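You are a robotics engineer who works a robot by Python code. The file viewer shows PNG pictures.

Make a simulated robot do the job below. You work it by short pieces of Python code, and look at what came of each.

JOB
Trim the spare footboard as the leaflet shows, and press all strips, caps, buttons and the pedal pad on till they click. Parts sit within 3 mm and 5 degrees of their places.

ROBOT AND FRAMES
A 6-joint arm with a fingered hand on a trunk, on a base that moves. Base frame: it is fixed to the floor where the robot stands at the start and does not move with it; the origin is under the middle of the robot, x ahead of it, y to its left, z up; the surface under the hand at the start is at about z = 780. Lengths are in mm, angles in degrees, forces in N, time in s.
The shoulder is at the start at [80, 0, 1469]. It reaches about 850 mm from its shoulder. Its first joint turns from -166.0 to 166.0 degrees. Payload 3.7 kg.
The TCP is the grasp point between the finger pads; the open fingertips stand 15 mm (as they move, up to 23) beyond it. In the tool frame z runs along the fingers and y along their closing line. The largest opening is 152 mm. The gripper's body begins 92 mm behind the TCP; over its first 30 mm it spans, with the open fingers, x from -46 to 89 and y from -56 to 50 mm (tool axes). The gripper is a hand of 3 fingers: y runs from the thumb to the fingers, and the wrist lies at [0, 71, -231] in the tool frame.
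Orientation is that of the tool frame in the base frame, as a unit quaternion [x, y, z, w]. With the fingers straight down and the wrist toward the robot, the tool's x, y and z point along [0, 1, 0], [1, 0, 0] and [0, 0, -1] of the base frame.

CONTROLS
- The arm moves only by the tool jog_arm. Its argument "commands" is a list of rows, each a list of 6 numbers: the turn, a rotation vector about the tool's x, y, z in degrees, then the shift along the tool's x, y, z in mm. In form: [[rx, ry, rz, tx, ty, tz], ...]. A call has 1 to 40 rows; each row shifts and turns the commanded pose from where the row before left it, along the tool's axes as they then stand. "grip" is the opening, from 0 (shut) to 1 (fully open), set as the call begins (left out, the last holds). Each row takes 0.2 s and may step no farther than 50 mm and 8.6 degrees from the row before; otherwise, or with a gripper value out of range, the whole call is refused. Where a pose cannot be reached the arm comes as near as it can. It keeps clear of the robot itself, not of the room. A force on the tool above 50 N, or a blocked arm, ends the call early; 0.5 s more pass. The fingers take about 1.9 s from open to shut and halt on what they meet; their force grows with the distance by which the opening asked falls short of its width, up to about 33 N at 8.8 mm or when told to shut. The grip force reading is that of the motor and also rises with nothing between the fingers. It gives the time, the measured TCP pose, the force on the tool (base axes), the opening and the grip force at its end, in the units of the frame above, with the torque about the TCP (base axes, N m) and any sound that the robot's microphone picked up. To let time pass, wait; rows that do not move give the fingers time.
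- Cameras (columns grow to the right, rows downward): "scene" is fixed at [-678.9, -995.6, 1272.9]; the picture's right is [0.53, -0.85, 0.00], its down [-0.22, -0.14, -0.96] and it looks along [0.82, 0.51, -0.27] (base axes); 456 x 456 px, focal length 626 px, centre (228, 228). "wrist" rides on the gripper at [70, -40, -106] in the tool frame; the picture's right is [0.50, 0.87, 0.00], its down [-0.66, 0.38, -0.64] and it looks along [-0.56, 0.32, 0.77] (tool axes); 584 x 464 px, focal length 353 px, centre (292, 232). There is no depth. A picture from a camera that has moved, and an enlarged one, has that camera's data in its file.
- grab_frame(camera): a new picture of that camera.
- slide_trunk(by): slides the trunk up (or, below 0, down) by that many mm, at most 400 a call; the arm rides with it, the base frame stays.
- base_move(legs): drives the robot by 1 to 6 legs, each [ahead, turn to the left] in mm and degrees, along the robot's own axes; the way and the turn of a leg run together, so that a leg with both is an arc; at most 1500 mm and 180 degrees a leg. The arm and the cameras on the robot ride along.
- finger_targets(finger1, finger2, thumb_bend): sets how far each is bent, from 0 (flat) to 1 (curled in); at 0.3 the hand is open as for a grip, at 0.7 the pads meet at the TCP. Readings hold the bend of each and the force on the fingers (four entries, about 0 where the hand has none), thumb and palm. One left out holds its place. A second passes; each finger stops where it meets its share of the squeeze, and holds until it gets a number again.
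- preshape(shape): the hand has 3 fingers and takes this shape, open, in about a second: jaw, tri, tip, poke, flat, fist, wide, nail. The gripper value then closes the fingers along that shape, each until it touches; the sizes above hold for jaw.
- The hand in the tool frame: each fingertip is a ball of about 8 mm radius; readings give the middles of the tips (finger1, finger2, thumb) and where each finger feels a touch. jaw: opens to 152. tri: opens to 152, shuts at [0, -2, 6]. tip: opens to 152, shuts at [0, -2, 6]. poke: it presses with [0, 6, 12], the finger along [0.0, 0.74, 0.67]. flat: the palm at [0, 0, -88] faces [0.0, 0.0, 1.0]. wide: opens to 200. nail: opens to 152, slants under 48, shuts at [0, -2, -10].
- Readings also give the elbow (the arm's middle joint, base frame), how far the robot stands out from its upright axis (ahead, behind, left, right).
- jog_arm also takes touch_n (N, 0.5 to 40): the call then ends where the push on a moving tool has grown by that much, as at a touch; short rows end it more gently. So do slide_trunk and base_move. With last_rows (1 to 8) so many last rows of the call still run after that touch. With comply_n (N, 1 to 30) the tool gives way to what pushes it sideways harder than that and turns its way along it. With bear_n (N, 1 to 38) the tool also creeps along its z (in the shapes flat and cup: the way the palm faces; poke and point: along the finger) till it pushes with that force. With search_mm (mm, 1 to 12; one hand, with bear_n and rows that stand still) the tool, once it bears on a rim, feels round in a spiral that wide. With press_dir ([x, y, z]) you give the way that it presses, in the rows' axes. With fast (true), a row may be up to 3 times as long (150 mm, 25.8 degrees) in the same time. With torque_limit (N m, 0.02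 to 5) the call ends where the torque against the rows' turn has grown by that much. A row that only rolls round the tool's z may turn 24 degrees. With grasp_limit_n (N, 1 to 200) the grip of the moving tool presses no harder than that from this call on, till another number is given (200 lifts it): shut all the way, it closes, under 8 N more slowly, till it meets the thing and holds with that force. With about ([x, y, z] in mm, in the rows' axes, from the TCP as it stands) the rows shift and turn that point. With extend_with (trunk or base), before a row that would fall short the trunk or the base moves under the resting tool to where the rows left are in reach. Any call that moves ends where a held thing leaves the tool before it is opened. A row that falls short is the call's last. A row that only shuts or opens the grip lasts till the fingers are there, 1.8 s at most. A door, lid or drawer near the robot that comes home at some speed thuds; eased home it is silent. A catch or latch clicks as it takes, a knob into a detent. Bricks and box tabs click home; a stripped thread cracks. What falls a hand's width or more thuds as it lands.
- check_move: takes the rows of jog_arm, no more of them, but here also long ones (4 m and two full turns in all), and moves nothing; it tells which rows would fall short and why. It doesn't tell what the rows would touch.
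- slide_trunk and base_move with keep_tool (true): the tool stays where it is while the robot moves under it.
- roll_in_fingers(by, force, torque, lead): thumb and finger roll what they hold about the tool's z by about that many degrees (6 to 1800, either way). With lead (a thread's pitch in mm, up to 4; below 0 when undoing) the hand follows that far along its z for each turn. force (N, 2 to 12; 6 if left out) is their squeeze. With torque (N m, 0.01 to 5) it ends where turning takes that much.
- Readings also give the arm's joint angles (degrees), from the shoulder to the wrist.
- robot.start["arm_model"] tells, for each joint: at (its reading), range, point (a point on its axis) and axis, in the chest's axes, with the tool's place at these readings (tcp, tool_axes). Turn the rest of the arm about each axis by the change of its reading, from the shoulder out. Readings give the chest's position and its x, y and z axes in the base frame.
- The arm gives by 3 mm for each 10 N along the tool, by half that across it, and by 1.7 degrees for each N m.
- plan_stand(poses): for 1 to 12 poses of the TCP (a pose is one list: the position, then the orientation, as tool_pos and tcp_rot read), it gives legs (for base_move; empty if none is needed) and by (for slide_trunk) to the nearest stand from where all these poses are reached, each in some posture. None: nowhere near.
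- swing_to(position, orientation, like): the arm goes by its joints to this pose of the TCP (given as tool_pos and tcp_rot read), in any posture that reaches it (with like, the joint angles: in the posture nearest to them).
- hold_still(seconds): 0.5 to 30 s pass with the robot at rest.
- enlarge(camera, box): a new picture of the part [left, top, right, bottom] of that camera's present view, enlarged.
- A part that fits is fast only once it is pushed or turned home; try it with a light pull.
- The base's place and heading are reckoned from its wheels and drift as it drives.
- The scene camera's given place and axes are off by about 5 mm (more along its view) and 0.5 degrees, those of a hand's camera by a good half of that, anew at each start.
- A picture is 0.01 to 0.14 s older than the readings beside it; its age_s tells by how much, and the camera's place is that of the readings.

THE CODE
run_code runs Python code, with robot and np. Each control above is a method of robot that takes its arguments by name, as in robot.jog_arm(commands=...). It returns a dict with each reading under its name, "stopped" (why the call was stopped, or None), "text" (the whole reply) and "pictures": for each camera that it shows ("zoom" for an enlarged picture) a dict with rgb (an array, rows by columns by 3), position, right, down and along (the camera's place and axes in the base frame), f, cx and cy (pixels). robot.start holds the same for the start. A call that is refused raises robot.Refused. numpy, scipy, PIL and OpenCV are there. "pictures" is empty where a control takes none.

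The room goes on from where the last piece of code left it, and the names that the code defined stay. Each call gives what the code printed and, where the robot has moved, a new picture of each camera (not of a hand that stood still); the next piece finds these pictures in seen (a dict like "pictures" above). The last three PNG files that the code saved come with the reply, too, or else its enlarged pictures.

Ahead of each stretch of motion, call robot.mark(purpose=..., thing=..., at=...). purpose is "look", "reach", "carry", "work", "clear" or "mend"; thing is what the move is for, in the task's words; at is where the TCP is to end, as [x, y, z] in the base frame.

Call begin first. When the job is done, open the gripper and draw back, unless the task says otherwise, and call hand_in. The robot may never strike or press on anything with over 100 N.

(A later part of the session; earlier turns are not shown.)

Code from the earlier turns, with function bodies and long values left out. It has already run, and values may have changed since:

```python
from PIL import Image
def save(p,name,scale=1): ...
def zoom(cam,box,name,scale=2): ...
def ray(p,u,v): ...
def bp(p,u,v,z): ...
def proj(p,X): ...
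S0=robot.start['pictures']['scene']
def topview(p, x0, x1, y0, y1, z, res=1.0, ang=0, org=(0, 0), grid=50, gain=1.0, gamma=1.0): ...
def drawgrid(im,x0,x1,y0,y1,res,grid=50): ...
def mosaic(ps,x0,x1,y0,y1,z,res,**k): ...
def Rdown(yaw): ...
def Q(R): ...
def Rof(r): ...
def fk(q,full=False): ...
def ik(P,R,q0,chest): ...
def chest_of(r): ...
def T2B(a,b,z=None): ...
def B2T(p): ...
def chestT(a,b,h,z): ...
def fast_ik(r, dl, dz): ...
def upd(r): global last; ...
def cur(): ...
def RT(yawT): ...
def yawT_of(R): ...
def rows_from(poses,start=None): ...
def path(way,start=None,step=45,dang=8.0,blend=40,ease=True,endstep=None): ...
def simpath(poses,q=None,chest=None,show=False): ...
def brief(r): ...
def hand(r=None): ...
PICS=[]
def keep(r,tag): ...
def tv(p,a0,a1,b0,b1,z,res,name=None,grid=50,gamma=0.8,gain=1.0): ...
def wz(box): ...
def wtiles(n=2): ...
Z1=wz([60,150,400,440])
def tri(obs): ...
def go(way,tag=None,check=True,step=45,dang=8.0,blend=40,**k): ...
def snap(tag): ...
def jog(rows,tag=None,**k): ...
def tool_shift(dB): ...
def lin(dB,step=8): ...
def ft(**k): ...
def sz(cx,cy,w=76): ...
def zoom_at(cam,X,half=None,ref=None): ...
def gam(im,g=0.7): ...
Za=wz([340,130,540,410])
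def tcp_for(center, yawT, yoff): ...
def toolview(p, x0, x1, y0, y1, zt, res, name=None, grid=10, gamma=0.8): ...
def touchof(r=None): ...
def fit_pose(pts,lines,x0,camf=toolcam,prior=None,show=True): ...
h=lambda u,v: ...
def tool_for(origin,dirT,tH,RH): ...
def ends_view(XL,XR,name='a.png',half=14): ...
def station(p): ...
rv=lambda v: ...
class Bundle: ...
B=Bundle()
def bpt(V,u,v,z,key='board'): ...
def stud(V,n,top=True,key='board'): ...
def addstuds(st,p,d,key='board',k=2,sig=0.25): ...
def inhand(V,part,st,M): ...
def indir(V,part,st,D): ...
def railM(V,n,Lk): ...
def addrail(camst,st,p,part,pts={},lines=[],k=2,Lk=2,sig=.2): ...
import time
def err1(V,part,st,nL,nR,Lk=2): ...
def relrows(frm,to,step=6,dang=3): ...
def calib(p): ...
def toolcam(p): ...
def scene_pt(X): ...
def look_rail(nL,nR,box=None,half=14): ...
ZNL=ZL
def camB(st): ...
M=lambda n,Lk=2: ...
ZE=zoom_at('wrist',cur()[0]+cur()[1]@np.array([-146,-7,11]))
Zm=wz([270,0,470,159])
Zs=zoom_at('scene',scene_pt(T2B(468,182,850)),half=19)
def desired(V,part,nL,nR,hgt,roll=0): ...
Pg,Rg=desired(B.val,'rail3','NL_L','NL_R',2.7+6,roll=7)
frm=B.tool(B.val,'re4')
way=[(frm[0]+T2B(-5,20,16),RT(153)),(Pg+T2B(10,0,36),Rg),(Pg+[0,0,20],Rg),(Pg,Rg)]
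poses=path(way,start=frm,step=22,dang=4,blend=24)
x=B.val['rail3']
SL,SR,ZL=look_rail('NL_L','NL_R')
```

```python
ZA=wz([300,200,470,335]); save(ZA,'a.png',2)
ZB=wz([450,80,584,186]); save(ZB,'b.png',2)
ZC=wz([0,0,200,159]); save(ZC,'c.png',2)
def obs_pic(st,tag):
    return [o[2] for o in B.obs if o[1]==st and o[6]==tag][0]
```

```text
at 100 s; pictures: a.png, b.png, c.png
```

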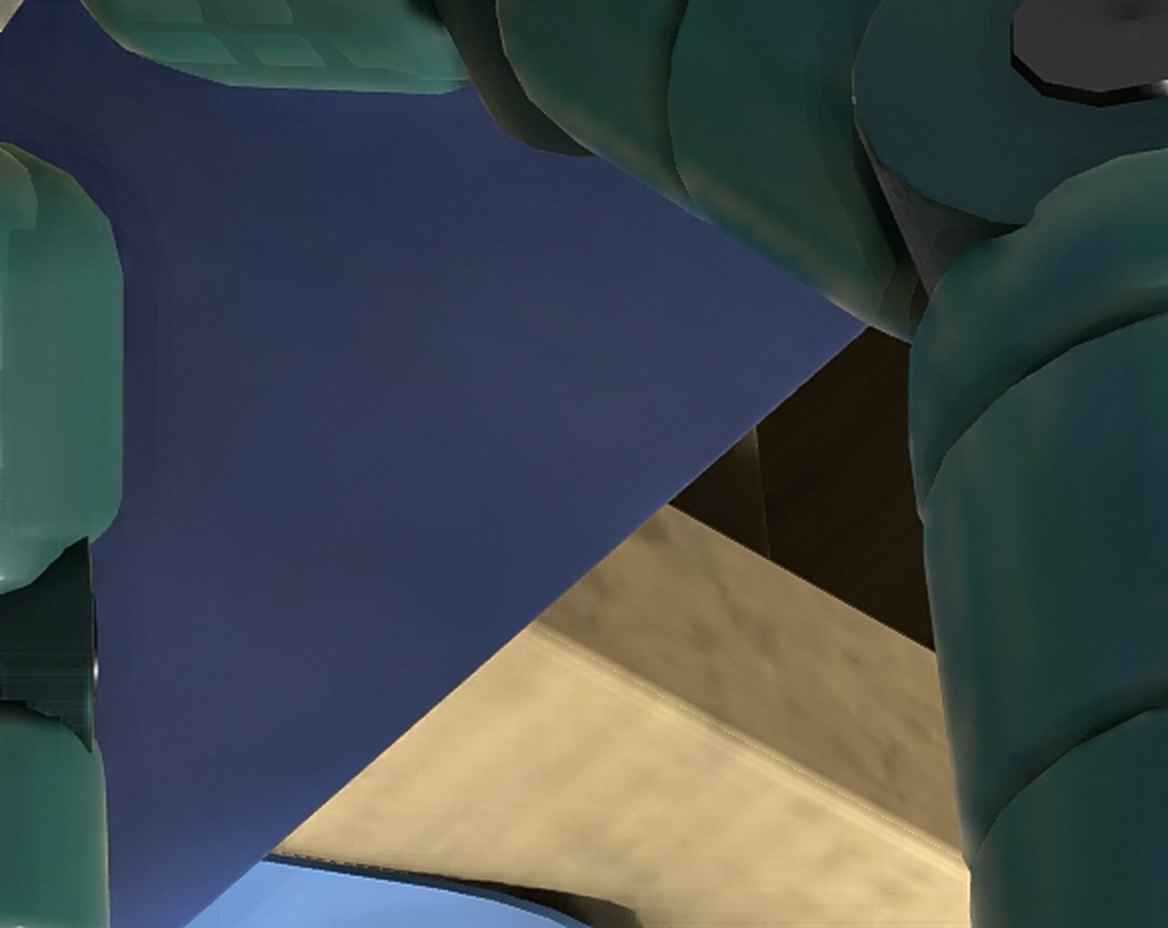

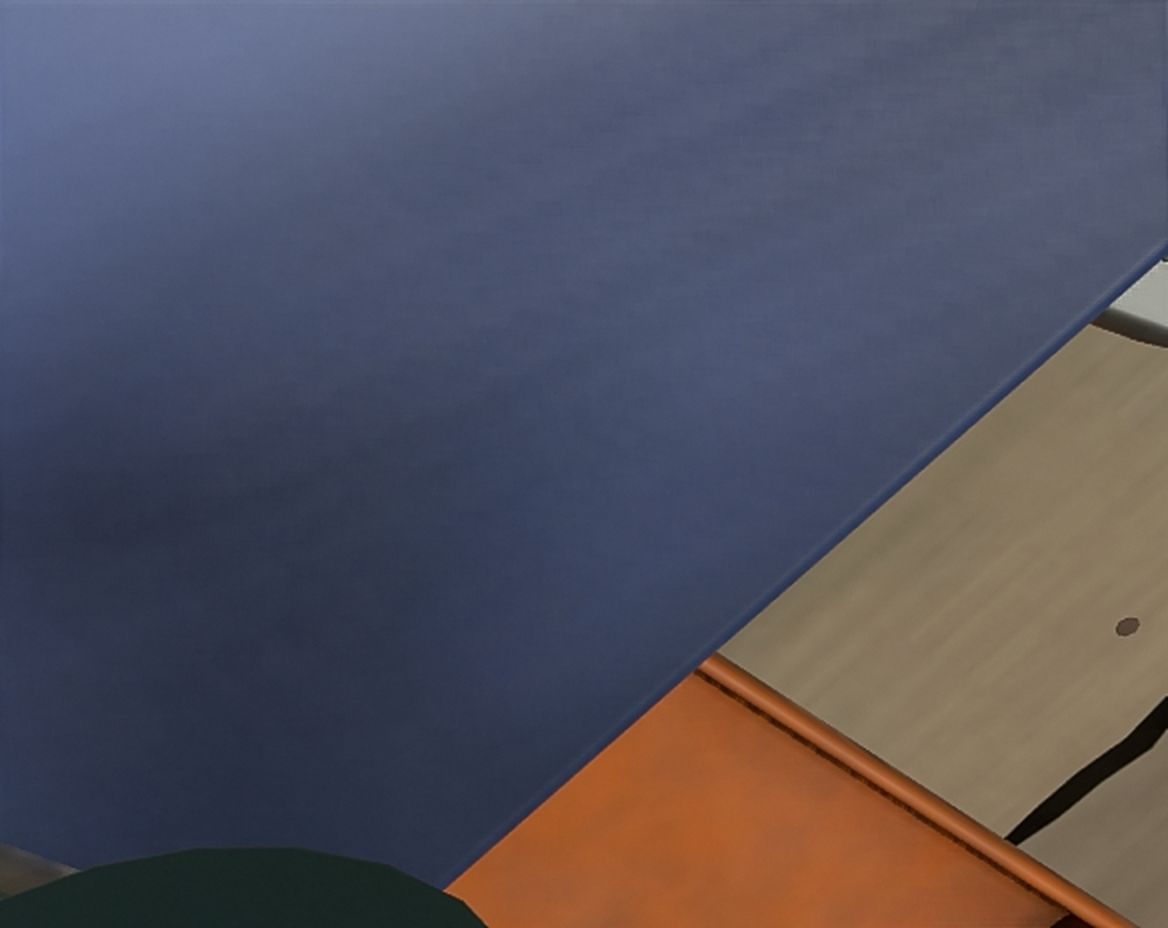

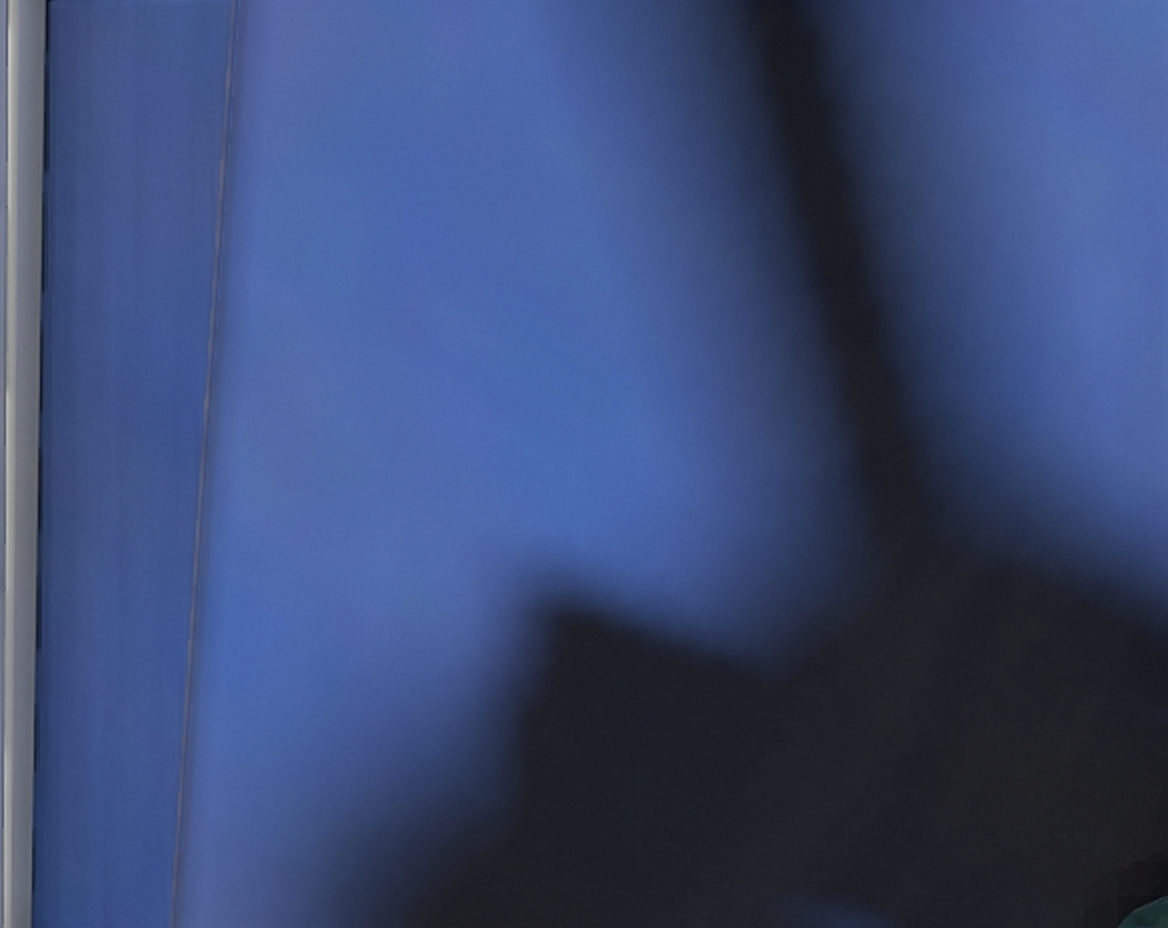

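```python
B.par('edges',[142,297,85,36],[10,10,15,8])   # half width, left edge, u where the chamfer meets the left edge, chamfer angle
def edge(V,n,key='board'):
    W,vL,uc,an=V['edges']; z=-0.2
    if n=='near': A,C=bpt(V,-W,0,z,key),bpt(V,-W,1,z,key)
    elif n=='far': A,C=bpt(V,W,0,z,key),bpt(V,W,1,z,key)
    elif n=='left': A,C=bpt(V,0,vL,z,key),bpt(V,1,vL,z,key)
    elif n=='chN': A,C=bpt(V,-uc,vL,z,key),bpt(V,-uc-np.sin(np.radians(an)),vL-np.cos(np.radians(an)),z,key)
    elif n=='chF': A,C=bpt(V,uc,vL,z,key),bpt(V,uc+np.sin(np.radians(an)),vL-np.cos(np.radians(an)),z,key)
    return A,C-A
def addedges(st,p,lst,key='board',k=2,sig=.25):
    for n,*uvs in lst:
        for uv in uvs: B.ln(st,p,np.array(uv)/k,(lambda V,n=n:edge(V,n,key)),sig,'edge '+n)
addedges('drop1',ZNL,[('left',(195,490),(590,508)),('chN',(800,468),(1165,290))])
addedges('h1',obs_pic('h1','rail1c-'),[('left',(880,519),(1030,532))]); addedges('h2',obs_pic('h2','rail1c-'),[('left',(760,615),(1015,633))])
addedges('h1',obs_pic('h1','NL_L'),[('chN',(400,651),(770,502))]); addedges('h2',obs_pic('h2','NL_L'),[('chN',(400,709),(795,557))])
addedges('bv',Za,[('left',(565,848),(655,844)),('far',(421,50),(403,650)),('chF',(420,755),(505,832))],sig=.4)
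addedges('o1',Z1,[('near',(1040,300),(1076,700)),('chN',(1060,773),(990,838)),('far',(110,540),(360,793))],key='board0',sig=.5)
B.addst('n1',ZL)
addedges('n1',ZL,[('left',(60,313),(325,443)),('chN',(1020,657),(1165,635))]); addedges('n1',ZA,[('near',(185,928),(865,327))]); addedges('n1',ZB,[('near',(447,888),(1165,259))])
B.par('rail4',B.val['rail3'],[1,.5,1,2,.5,.3])
addrail('n1','n1',ZL,'rail4',{'c-':(211,666),'c+':(548,786),'h':(438,637),'w+':(644,707),'w-':(280,577)},[('w+',(1153,0)),('b-',(588,0))])
B.eq(lambda V:V['rail4']-V['rail3'],np.array([.3,.2,.4,1,.2,.1]),'same grip')
addrail('scene','n1',SR,'rail4',{'W-':(1068-684,178),'C-':(1157-684,291),'B-':(1158-684,313),'W+':(901-684,229)},k=1.5)
addstuds('scene',SR,dict(NL_Rb=(1033-684,440)),k=1.5,sig=.25); addstuds('scene',SL,dict(NS_L=(151,554),NS_Lb=(154,642)),k=1.5,sig=.2)
t=time.time(); B.solve(); print(time.time()-t)
print(B.sig(lambda V:err1(V,'rail4','n1','NL_L','NL_R')))
for n in ('wrist','board','dims','edges','rail4','st_n1'): print(n,B.val[n])
```

```text
rms 0.75
   scene rail1C- [-0.42 -0.64]
   drop1 NS_L [0.42 1.44]
   None same grip [-0.33 -0.02 -0.99  0.13 -0.62 -0.05]
16.949787616729736
(array([ 2.16,  0.55, 12.29,  1.26,  0.66,  5.56]), array([0.37, 0.79, 0.42, 0.33, 0.78, 0.3 ]))
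wrist [ 0.36  0.75  0.09 -0.05  0.47  0.15]
board [435.63 201.95  -1.5  804.17]
dims [ 67.67 115.52 277.67 197.88   9.19 229.14  10.19  18.03  15.33]
edges [139.26 308.05  88.46  32.55]
rail4 [-145.79   -5.69   12.65   -4.72    1.09   -0.2 ]
st_n1 [ 0.07 -0.12 -0.31  0.13 -0.05  0.03]
at 100 s; pictures: none, as the robot has not moved
```

```python
B.obs=[o for o in B.obs if o[6]!='same grip']
B.eq(lambda V:V['rail4'][[0,1,3,5]]-V['rail3'][[0,1,3,5]],np.array([.5,.3,1,.15]),'same grip')
B.eq(lambda V:(V['rail4'][2]-145*np.radians(V['rail4'][4]))-(V['rail3'][2]-145*np.radians(V['rail3'][4])),0.4,'same grip z')
B.solve(free=['rail3','rail4','st_n1','st_re4','board','edges','wrist'])
print(B.sig(lambda V:err1(V,'rail4','n1','NL_L','NL_R')),B.val['rail3'],B.val['rail4'])
frm=B.tool(B.val,'n1'); to=desired(B.val,'rail4','NL_L','NL_R',2.7+2.5,roll=7)
rows=relrows(frm,to,step=3); print(np.round(rows,2))
r=jog(rows+[[0]*6],tag='NLh2'); hand()
SL,SR,ZL=look_rail('NL_L','NL_R')
ZA=wz([300,200,470,335]); ZB=wz([450,80,584,186])
Image.fromarray(np.hstack([gam(ZA['rgb']),gam(ZB['rgb'])])).save('c.png')
```

```text
rms 0.71
   scene rail1C- [-0.42 -0.64]
   drop1 NS_L [0.42 1.44]
(array([ 2.15,  0.63, 12.39,  1.32,  0.74,  5.51]), array([0.34, 0.7 , 0.39, 0.29, 0.69, 0.25])) [-145.95   -5.61   13.99   -4.84    1.78   -0.16] [-145.72   -5.69   12.52   -4.7     1.01   -0.21]
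[[-0.06  0.68 -0.23  0.35  1.18  1.56]
 [-0.06  0.68 -0.23  0.33  1.18  1.56]]
t 100.4 T [363.9 337.1 828.9] yawT 178.60 tilt [11.66  0.48] F [0.0, -0.2, -0.2] w 27.5 gf 8.7 stop None
    touch: [[14.5, 1.6, 4.4], [-13.7, 2.4, 3.9], [-0.3, -17.0, 5.8]] | joints allow a turn about the tool's z of: [40.0, -50.0]
   tips [[14.2, 9.0, 4.7], [-13.9, 8.2, 4.4], [-0.4, -22.3, 6.7]] ff [5.3, 4.8, 0.0, 0.0, 10.0, 0.1] bend [0.67, 0.67, 0.62] q [-76.2, 14.1, 0.0, 99.5, -46.9, -88.9, -120.6] chest z 1289.4 tq [0.02, 0.02, 0.0]
at 100 s; pictures: scene, wrist, a.png, b.png, c.png
```

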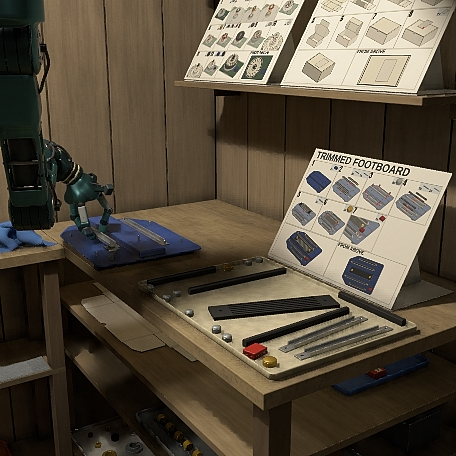

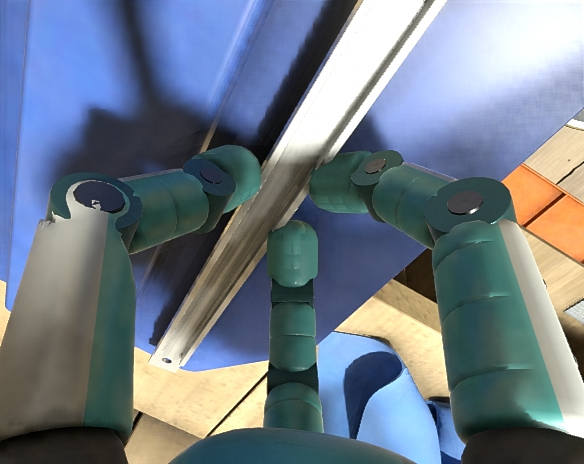

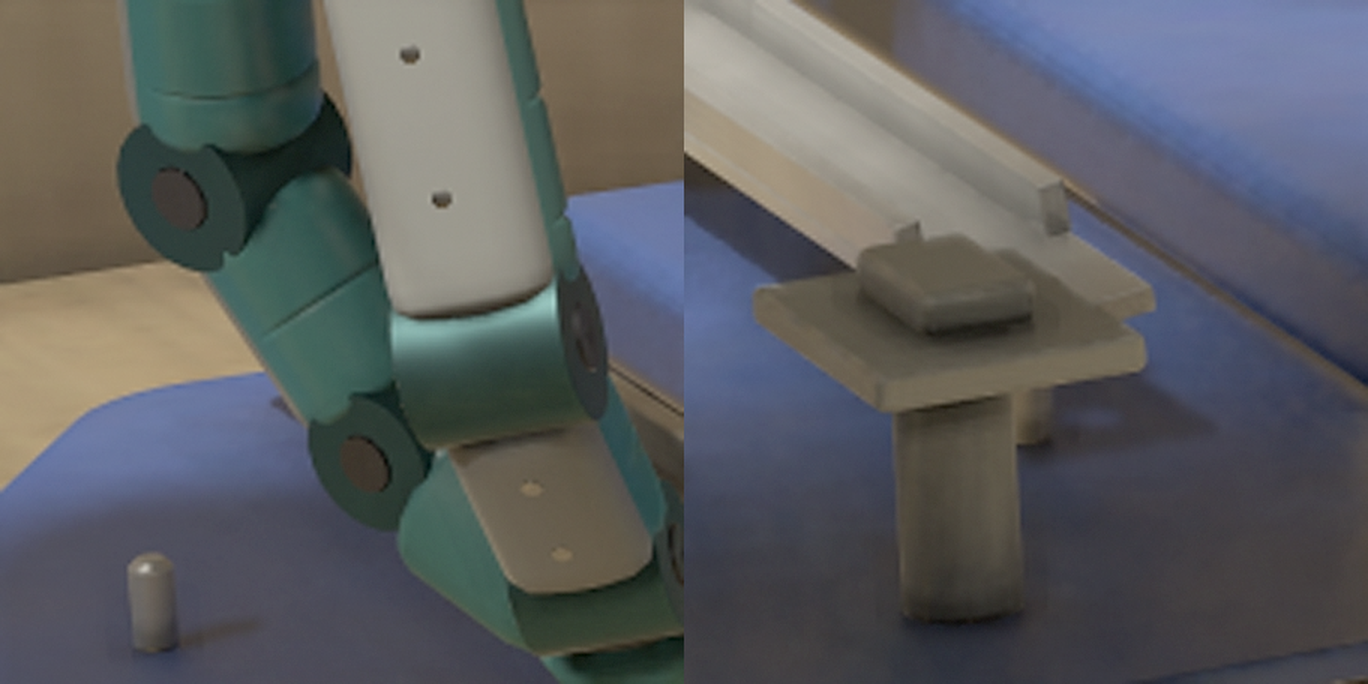

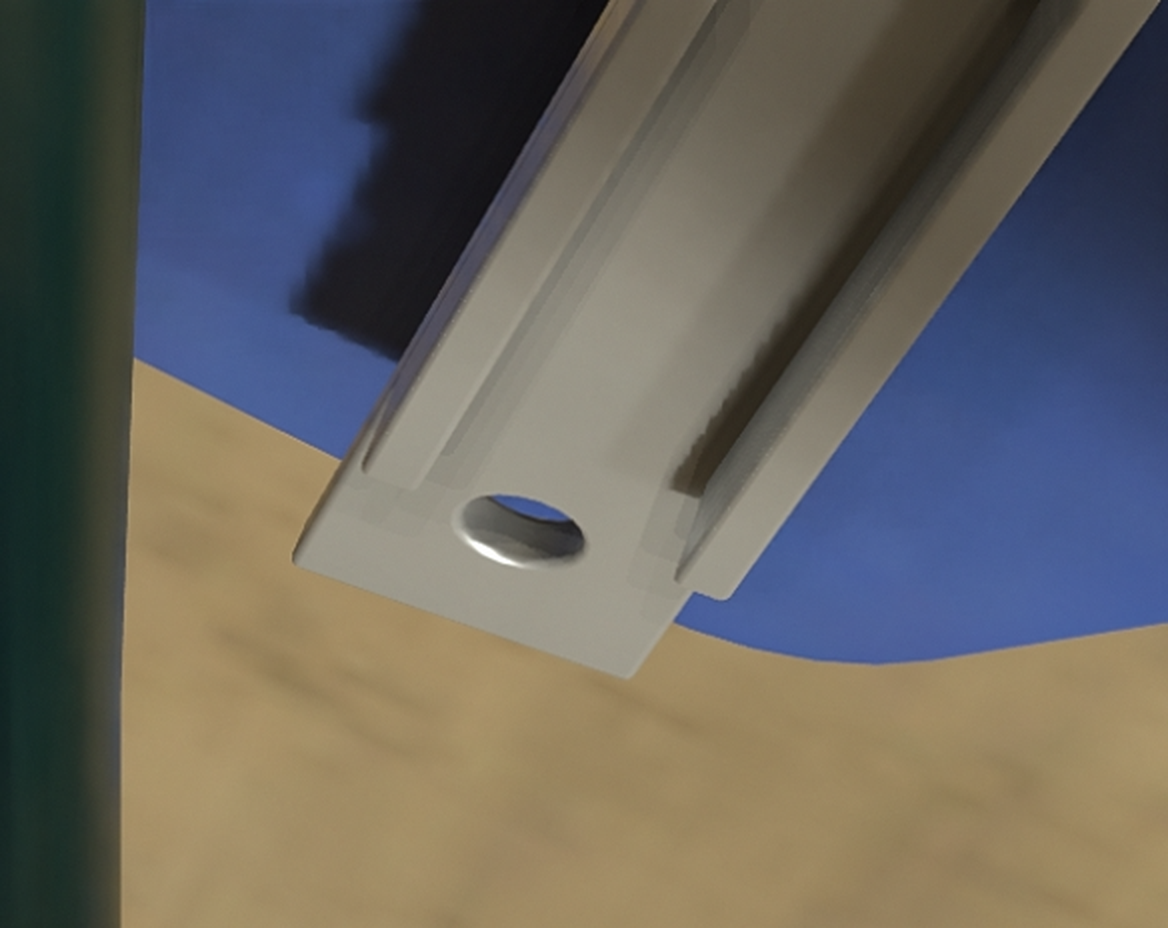

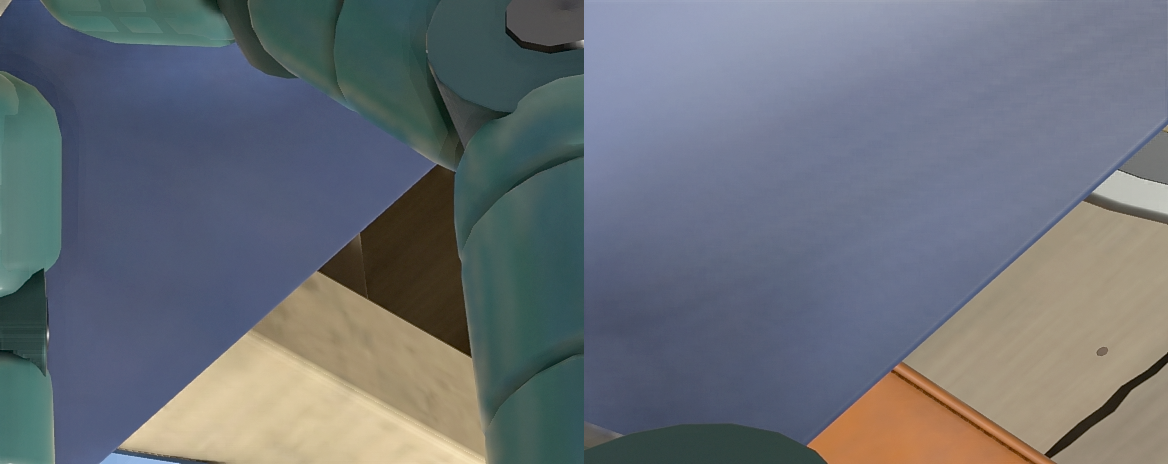

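```python
B.addst('n2',ZL)
addedges('n2',ZL,[('left',(137,359),(337,458)),('chN',(1020,645),(1165,623))]); addedges('n2',ZA,[('near',(100,463),(437,165))],k=1); addedges('n2',ZB,[('near',(808-584,444),(1166-584,127))],k=1)
addrail('n2','n2',ZL,'rail4',{'c-':(293,561),'c+':(629,680),'h':(519,532),'w+':(726,602),'w-':(363,472)},[('w+',(1160,0)),('b-',(610,0))])
addrail('scene','n2',SR,'rail4',{'W-':(1063-684,181),'C-':(1153-684,287),'B-':(1154-684,310),'W+':(897-684,232)},k=1.5)
addstuds('scene',SR,dict(NL_Rb=(1033-684,440)),k=1.5,sig=.25)
B.solve(free=['rail3','rail4','st_n1','st_n2','st_re4','board','edges','wrist'])
print(B.sig(lambda V:err1(V,'rail4','n2','NL_L','NL_R')),B.val['rail4'],B.val['st_n2'])
```

```text
rms 0.71
   scene rail1C- [-0.42 -0.64]
   drop1 NS_L [0.42 1.46]
(array([-0.57,  1.03,  4.98,  1.  ,  1.  ,  5.51]), array([0.32, 0.64, 0.37, 0.27, 0.63, 0.23])) [-145.87   -5.69   12.59   -4.62    0.95   -0.17] [-0.9   0.62  0.08  0.09 -0.01  0.02]
at 100 s; pictures: none, as the robot has not moved
```

```python
frm=B.tool(B.val,'n2'); to=desired(B.val,'rail4','NL_L','NL_R',2.7+1.0,roll=7); to=(to[0]+T2B(0,-0.2,0),to[1])
to2=(to[0]+[0,0,-7.5],to[1])
rows=relrows(frm,to)+[[0]*6]+relrows(to,to2,step=1.3); print(np.round(rows[0],2))
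r=jog(rows,touch_n=2.5,tag='NLdown'); hand()
SL,SR,ZL=look_rail('NL_L','NL_R')
```

```text
[-0.12 -0.04  0.34  1.21  0.52  1.45]
t 102.3 T [361.9 333.3 819.1] yawT 178.09 tilt [11.76  0.36] F [1.4, -0.1, -0.4] w 27.0 gf 9.2 stop None
    touch: [[14.4, 2.0, 5.4], [-14.2, 1.1, 4.6], [-0.3, -17.0, 4.9]] | joints allow a turn about the tool's z of: [40.0, -50.0]
   tips [[14.2, 9.0, 4.7], [-13.9, 8.2, 4.4], [0.5, -22.6, 5.8]] ff [5.2, 4.6, 0.0, 0.0, 10.2, 0.0] bend [0.67, 0.67, 0.62] q [-76.3, 13.6, 0.0, 98.2, -47.2, -88.1, -118.9] chest z 1289.4 tq [0.03, 0.0, 0.03]
at 102 s; pictures: scene, wrist, a.png, b.png
```

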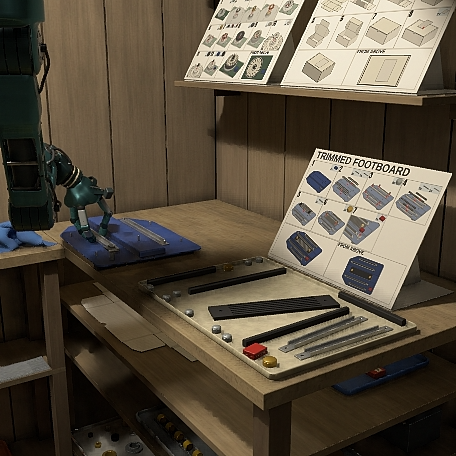

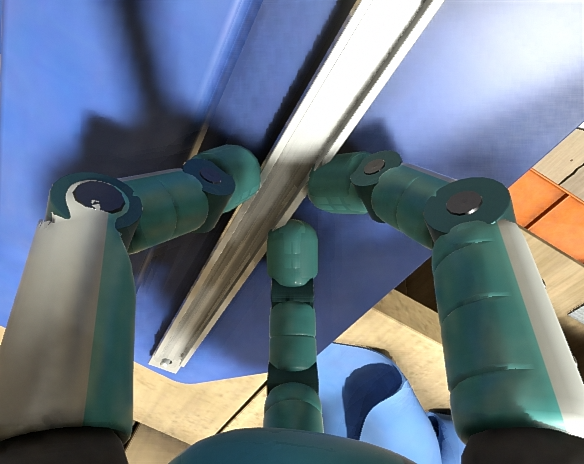

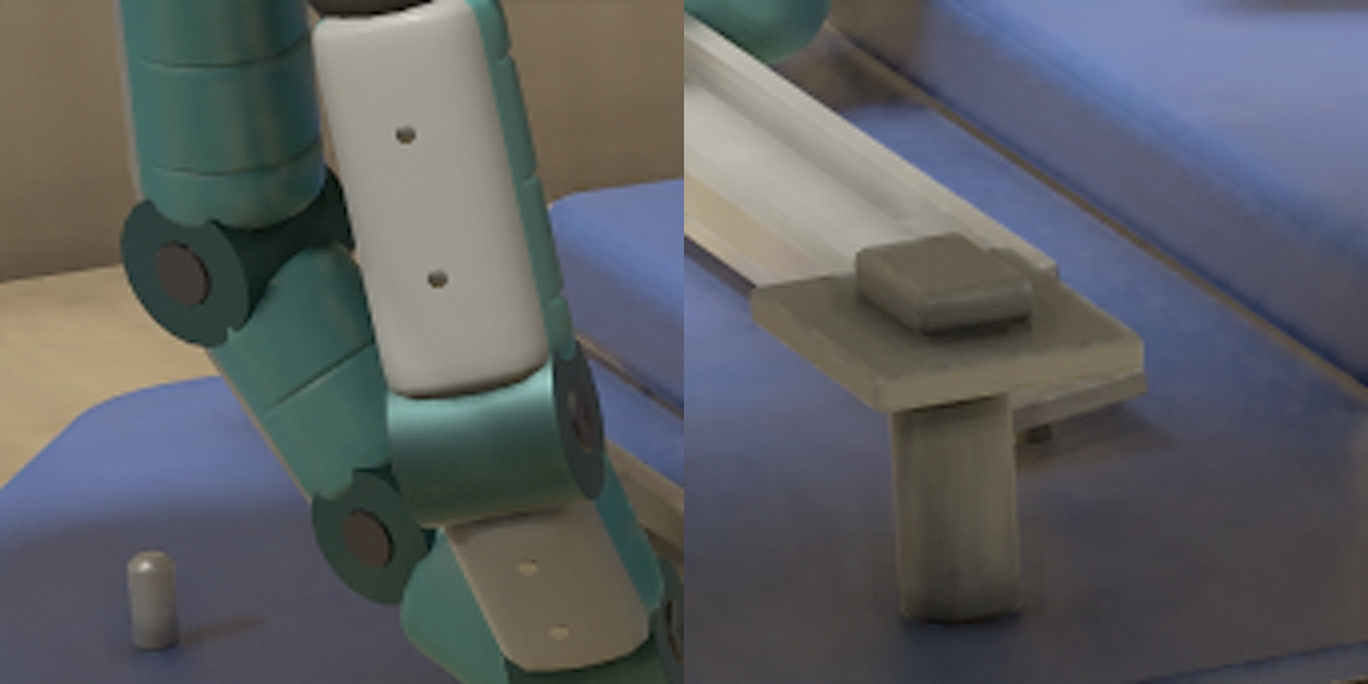

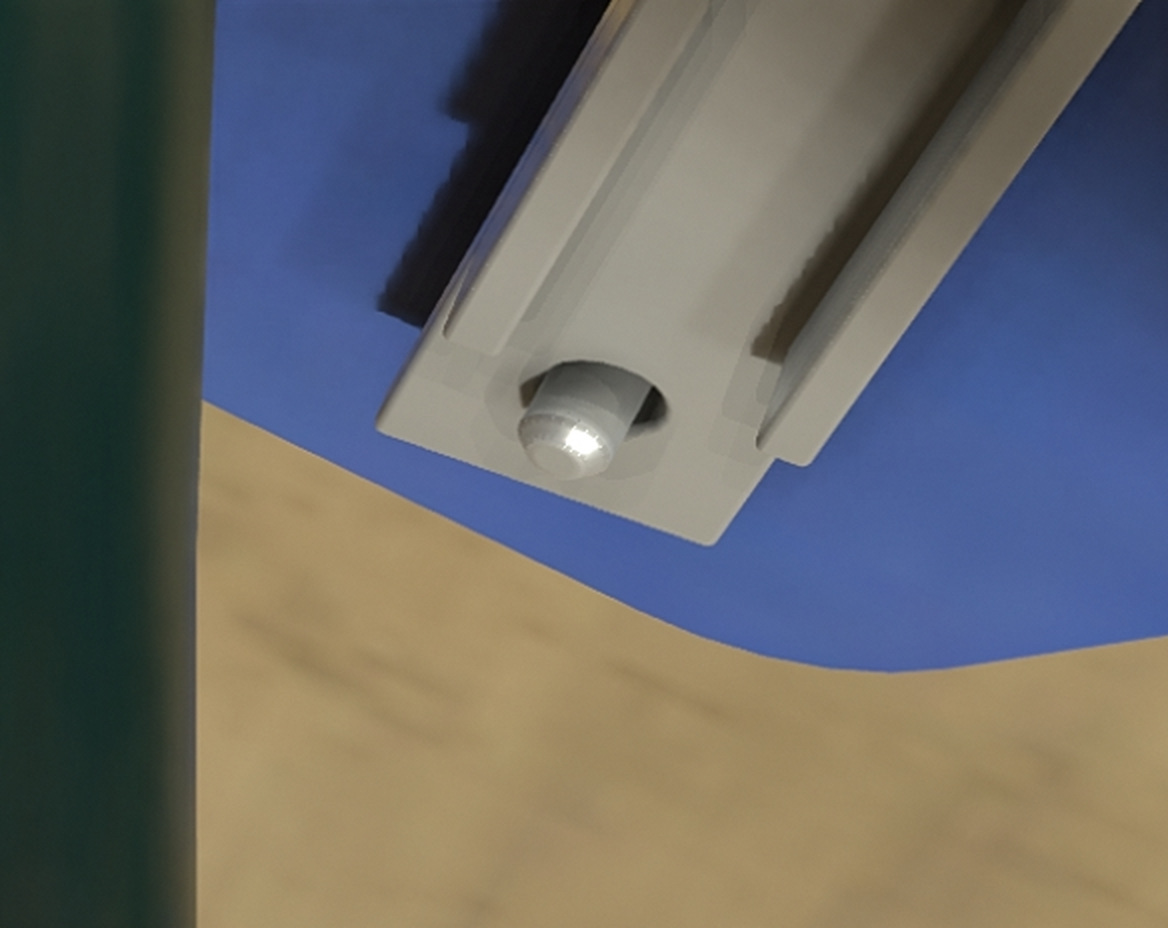

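```python
robot.mark(purpose='clear',thing='second long channel',at=T2B(360,330,865).tolist())
r=jog([[0]*6]*2,grip=0.235); hand()
ST2=[sz(x,y) for x in (260,320,380) for y in (310,345)]
tv([calib(S0)]+[calib(s) for s in ST2],330,710,-510,-300,786.8,0.35,'a.png',grid=20,gamma=0.7)
SA=sz(295,350,50); SB=sz(375,325,50)
Image.fromarray(np.hstack([gam(SA['rgb']),gam(SB['rgb'])])).resize((1368,684),Image.LANCZOS).save('b.png')
```

```text
t 103.5 T [361.9 333.4 819.3] yawT 178.09 tilt [11.76  0.36] F [0.1, 0.0, 0.6] w 35.2 gf 0.1 stop None
    mean force: [0.03, 0.05, -0.08] | touch: [[12.7, 13.6, 13.0], -, -] | joints allow a turn about the tool's z of: [40.0, -50.0]
   tips [[16.3, 10.2, 3.8], [-17.7, 9.8, 4.0], [0.2, -25.8, 5.3]] ff [0.3, 0.1, 0.0, 0.0, 0.0, 0.1] bend [0.65, 0.64, 0.6] q [-76.3, 13.6, 0.0, 98.2, -47.2, -88.2, -118.9] chest z 1289.4 tq [0.01, 0.01, -0.03]
at 104 s; pictures: scene, wrist, a.png, b.png
```

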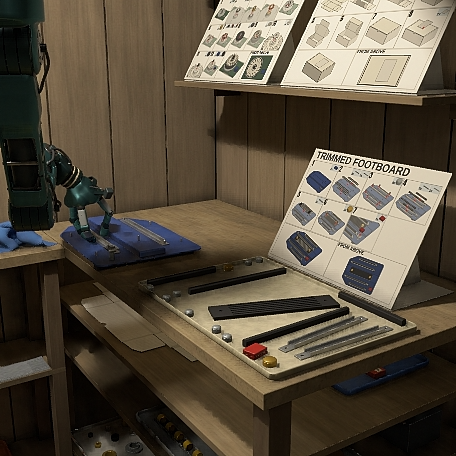

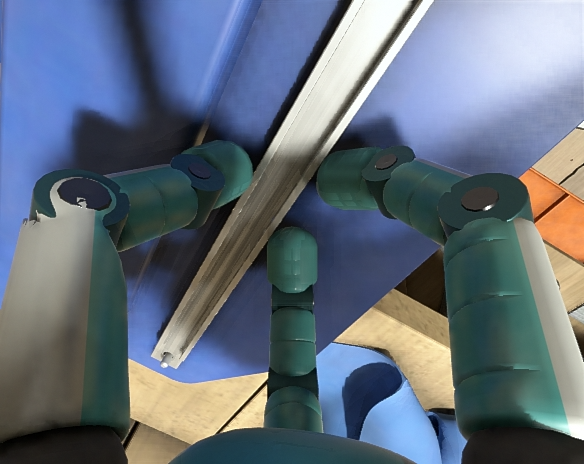

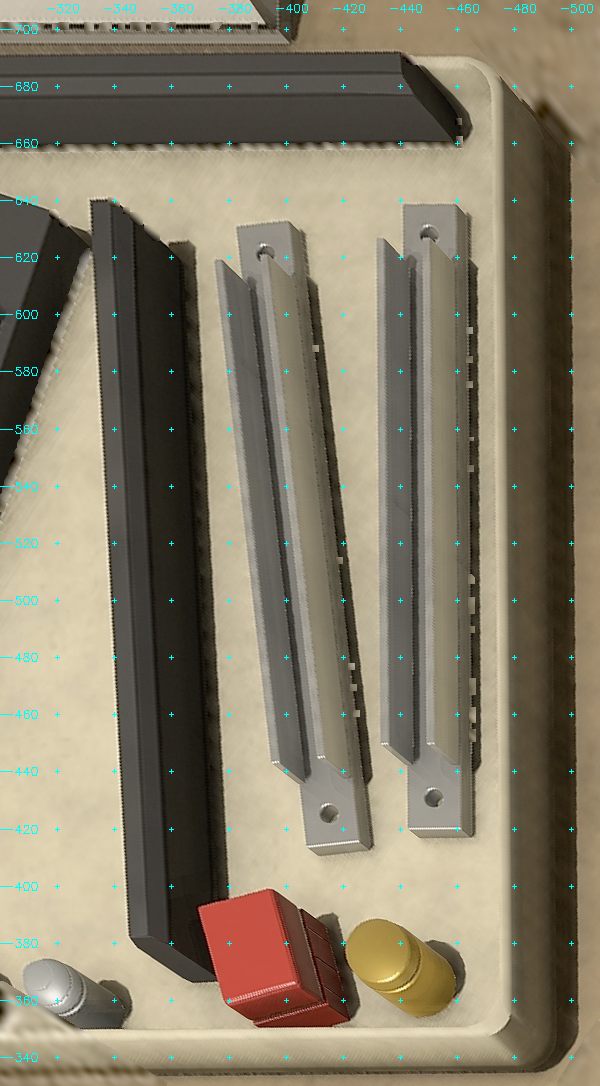

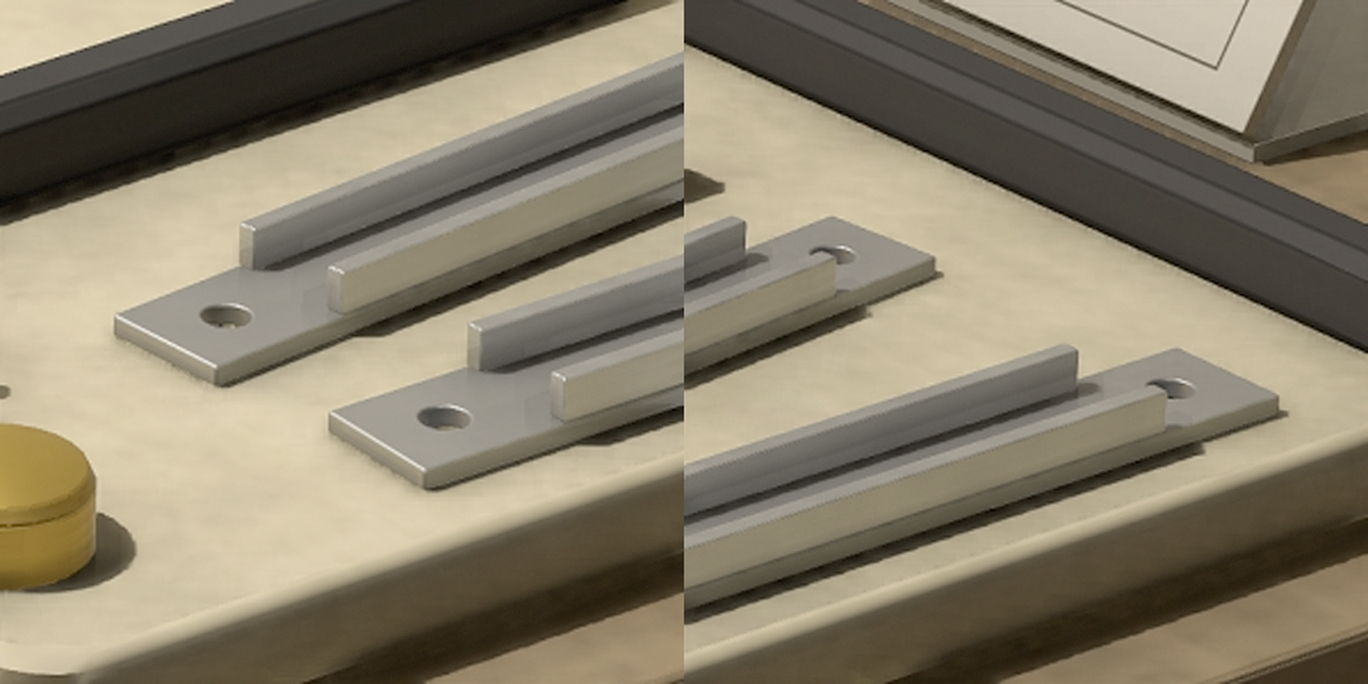

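```python
def grasp_pose(center,yawT,roll,yoff,zrail,ztool):
    """tool pose with the part's middle line point (center, height zrail) at tool (0,yoff,ztool)"""
    R=RT(yawT)@rv([roll,0,0]); return T2B(center[0],center[1],zrail)-R@np.array([0,yoff,ztool]),R
PA,RA=grasp_pose((523.6,-403.9),96.5,-6,-7.5,786.8,14.6); print(B2T(PA))
robot.mark(purpose='reach',thing='short channel',at=PA.tolist())
P,R=cur(); hov=PA+[0,0,22+89]
way=[(P+[0,0,45],R),(T2B(480,130,890),RT(148)),(T2B(530,-180,905),RT(110)),(hov,RA)]
poses=path(way,step=48,blend=60); print(len(poses),simpath(poses))
r=jog(rows_from(poses),grip=0.27); hand()
r=upd(robot.slide_trunk(by=-89)); brief(r); hand()
p=snap('Apre'); c=calib(p)
ZE=zoom_at('wrist',T2B(621.7,-392.7,786.8)); save(ZE,'b.png',2)
tv(c,420,660,-490,-330,792.8,0.3,'a.png',grid=10)
```

```text
[ 522.93 -398.01  802.1 ]
19 {'err': np.float64(0.0), 'elbow_z': 967, 'j6': -106, 'j7': 141, 'q': array([  31.44,   48.41,    0.  ,   62.65,  -22.7 ,  -85.35, -139.79])}
t 107.7 T [ 524.5 -397.9  913.1] yawT 96.55 tilt [-1.04  6.36] F [0.2, 0.2, -0.2] w 41.6 gf 0.0 stop None
    joints allow a turn about the tool's z of: [40.0, -30.0]
   tips [[25.4, 13.8, 5.5], [-26.0, 13.7, 5.6], [-0.2, -28.9, 5.4]] ff [0.1, 0.0, 0.0, 0.0, 0.0, 0.0] bend [0.59, 0.59, 0.59] q [31.2, 49.2, 0.0, 61.0, -22.8, -85.1, -139.5] chest z 1289.4 tq [0.02, 0.0, -0.01]
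t 109.3 T [ 523.6 -397.9  825.4] yawT 96.54 tilt [-1.06  6.  ] F [0.3, -0.5, -0.1] w 41.6 gf 0.1 stop None
   tips [[25.4, 13.8, 5.5], [-26.0, 13.7, 5.6], [-0.2, -28.9, 5.4]] ff [0.0, 0.0, 0.0, 0.1, 0.0, 0.0] bend [0.59, 0.59, 0.59] q [31.1, 49.0, 0.0, 61.7, -22.9, -85.4, -139.7] chest z 1200.5 tq [-0.02, 0.01, 0.01]
at 109 s; pictures: scene, wrist, b.png, a.png
```

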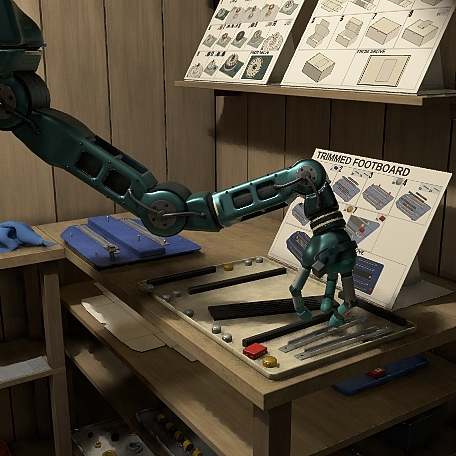

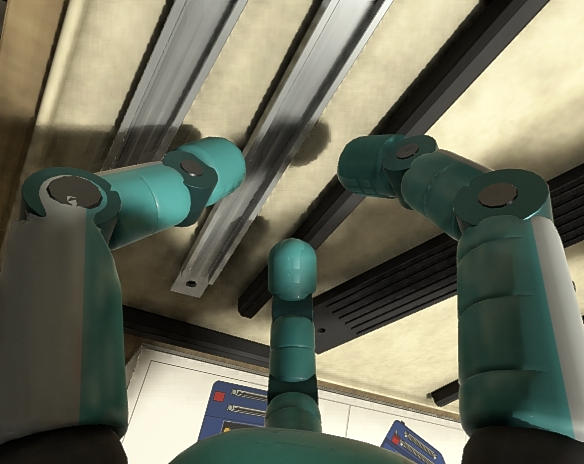

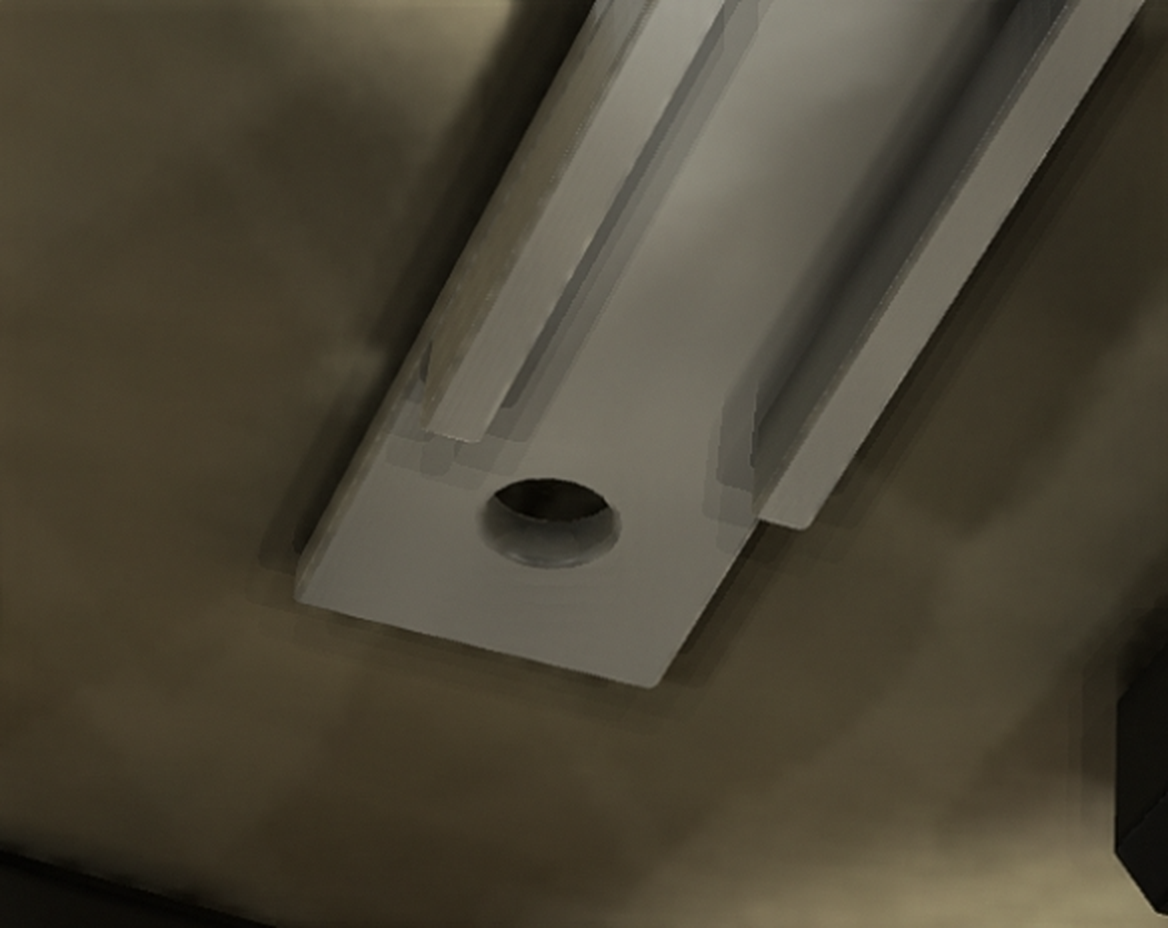

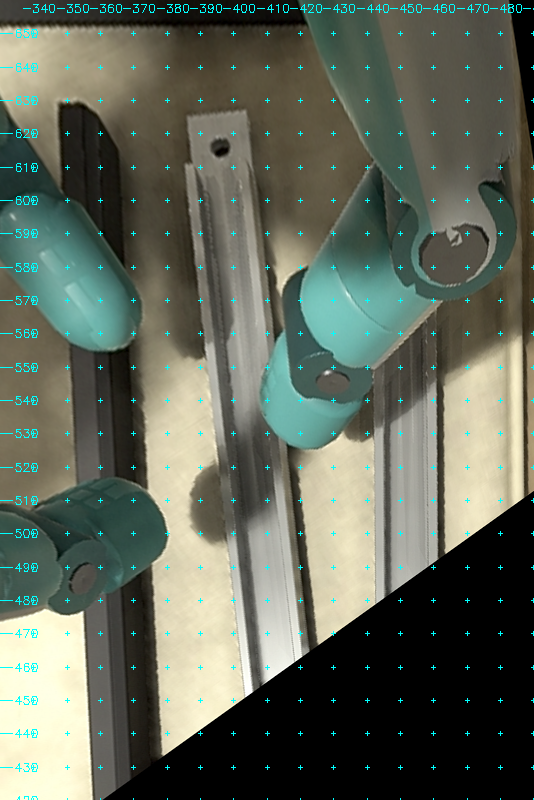

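```python
hA=B2T(bp(calib(ZE),550/2,522/2,786.8)); print(hA)
dirA=6.6; cA=hA[:2]-99*np.array([np.cos(np.radians(dirA)),np.sin(np.radians(dirA))]); print(cA)
PA,RA=grasp_pose(cA,90+dirA,-6,-7.8,786.8,14.6)
frm=station(PICS[-1]); to=(PA+[0,0,9],RA)
r=jog(relrows(frm,to,step=6)+relrows(to,(PA+[0,0,-4],RA),step=1.7),touch_n=3,tag='Atouch'); hand()
toolview(PICS[-1],-130,90,-70,60,8,0.25,'a.png')
```

```text
[ 622.78 -393.26  786.8 ]
[ 524.43 -404.64]
t 112.0 T [ 525.1 -400.1  802.3] yawT 96.45 tilt [-0.57  5.54] F [0.1, -0.1, 1.1] w 40.6 gf 0.0 stop stopped in row 11: the force on the tool changed by as much as was asked; the commanded pose now lies on the row's line, as far along as the tool got
    touch: [-, -, [1.7, -31.0, 15.6]] | joints allow a turn about the tool's z of: [40.0, -30.0] | stopped in row 11: the force on the tool changed by as much as was asked; the commanded pose now lies on the row's line, as far along as the tool got
   tips [[25.4, 13.8, 5.5], [-26.0, 13.7, 5.6], [0.3, -27.6, 5.7]] ff [0.0, 0.1, 0.1, 0.0, 1.8, 0.1] bend [0.59, 0.59, 0.6] q [31.3, 47.8, 0.0, 59.0, -23.1, -81.3, -138.1] chest z 1200.5 tq [-0.04, 0.0, 0.0]
at 112 s; pictures: scene, wrist, a.png
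```

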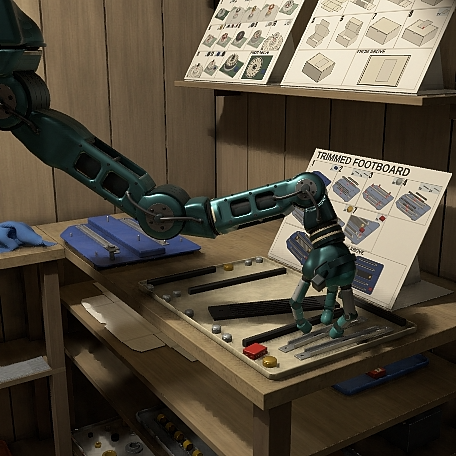

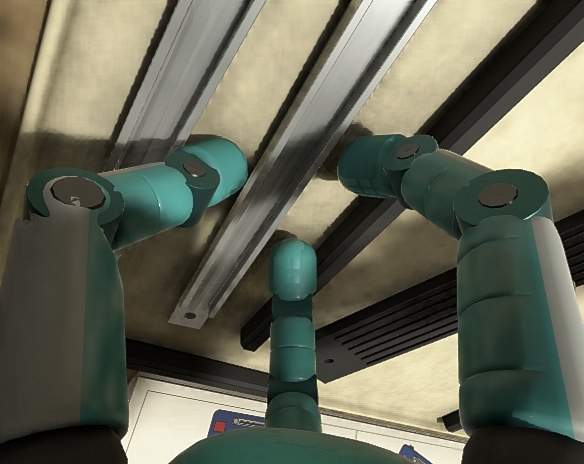

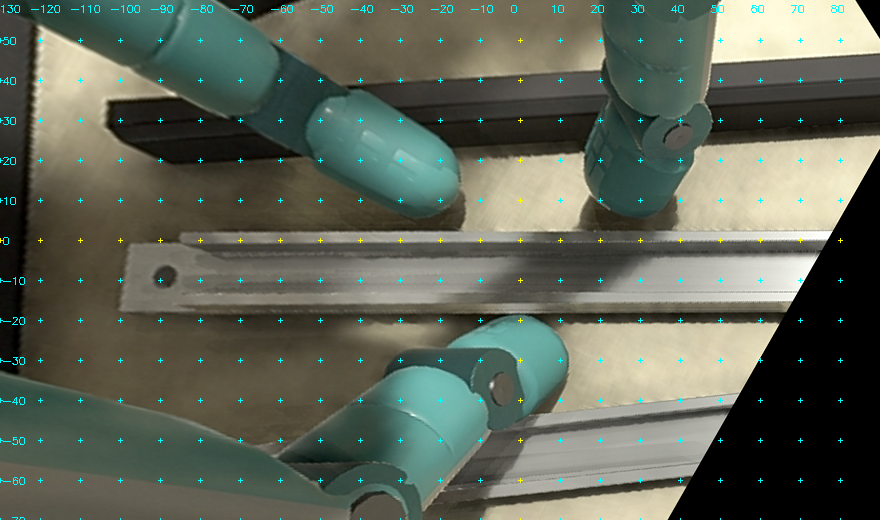

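```python
r=jog([[0]*6]*5,grip=0.05,grasp_limit_n=10); hand()
Zs=zoom_at('scene',scene_pt(T2B(524,-402,795)),half=22); save(Zs,'b.png',2)
```

```text
t 113.5 T [ 525.2 -397.6  803.9] yawT 96.69 tilt [-0.46  5.93] F [0.4, 0.8, 3.9] w 16.3 gf 10.2 stop None
    mean force: [0.1, 0.31, 3.35] | touch: [[12.9, 2.3, 13.6], [-13.6, 1.5, 14.4], [0.4, -16.1, 8.7]] | joints allow a turn about the tool's z of: [40.0, -30.0]
   tips [[11.7, 7.0, 6.7], [-13.2, 6.4, 5.3], [-0.9, -20.6, 8.5]] ff [10.3, 9.2, 0.1, 0.0, 16.9, 0.1] bend [0.67, 0.67, 0.65] q [31.2, 47.9, 0.0, 59.1, -22.9, -81.6, -138.1] chest z 1199.0 tq [0.05, 0.01, -0.02]
at 114 s; pictures: scene, wrist, b.png
```

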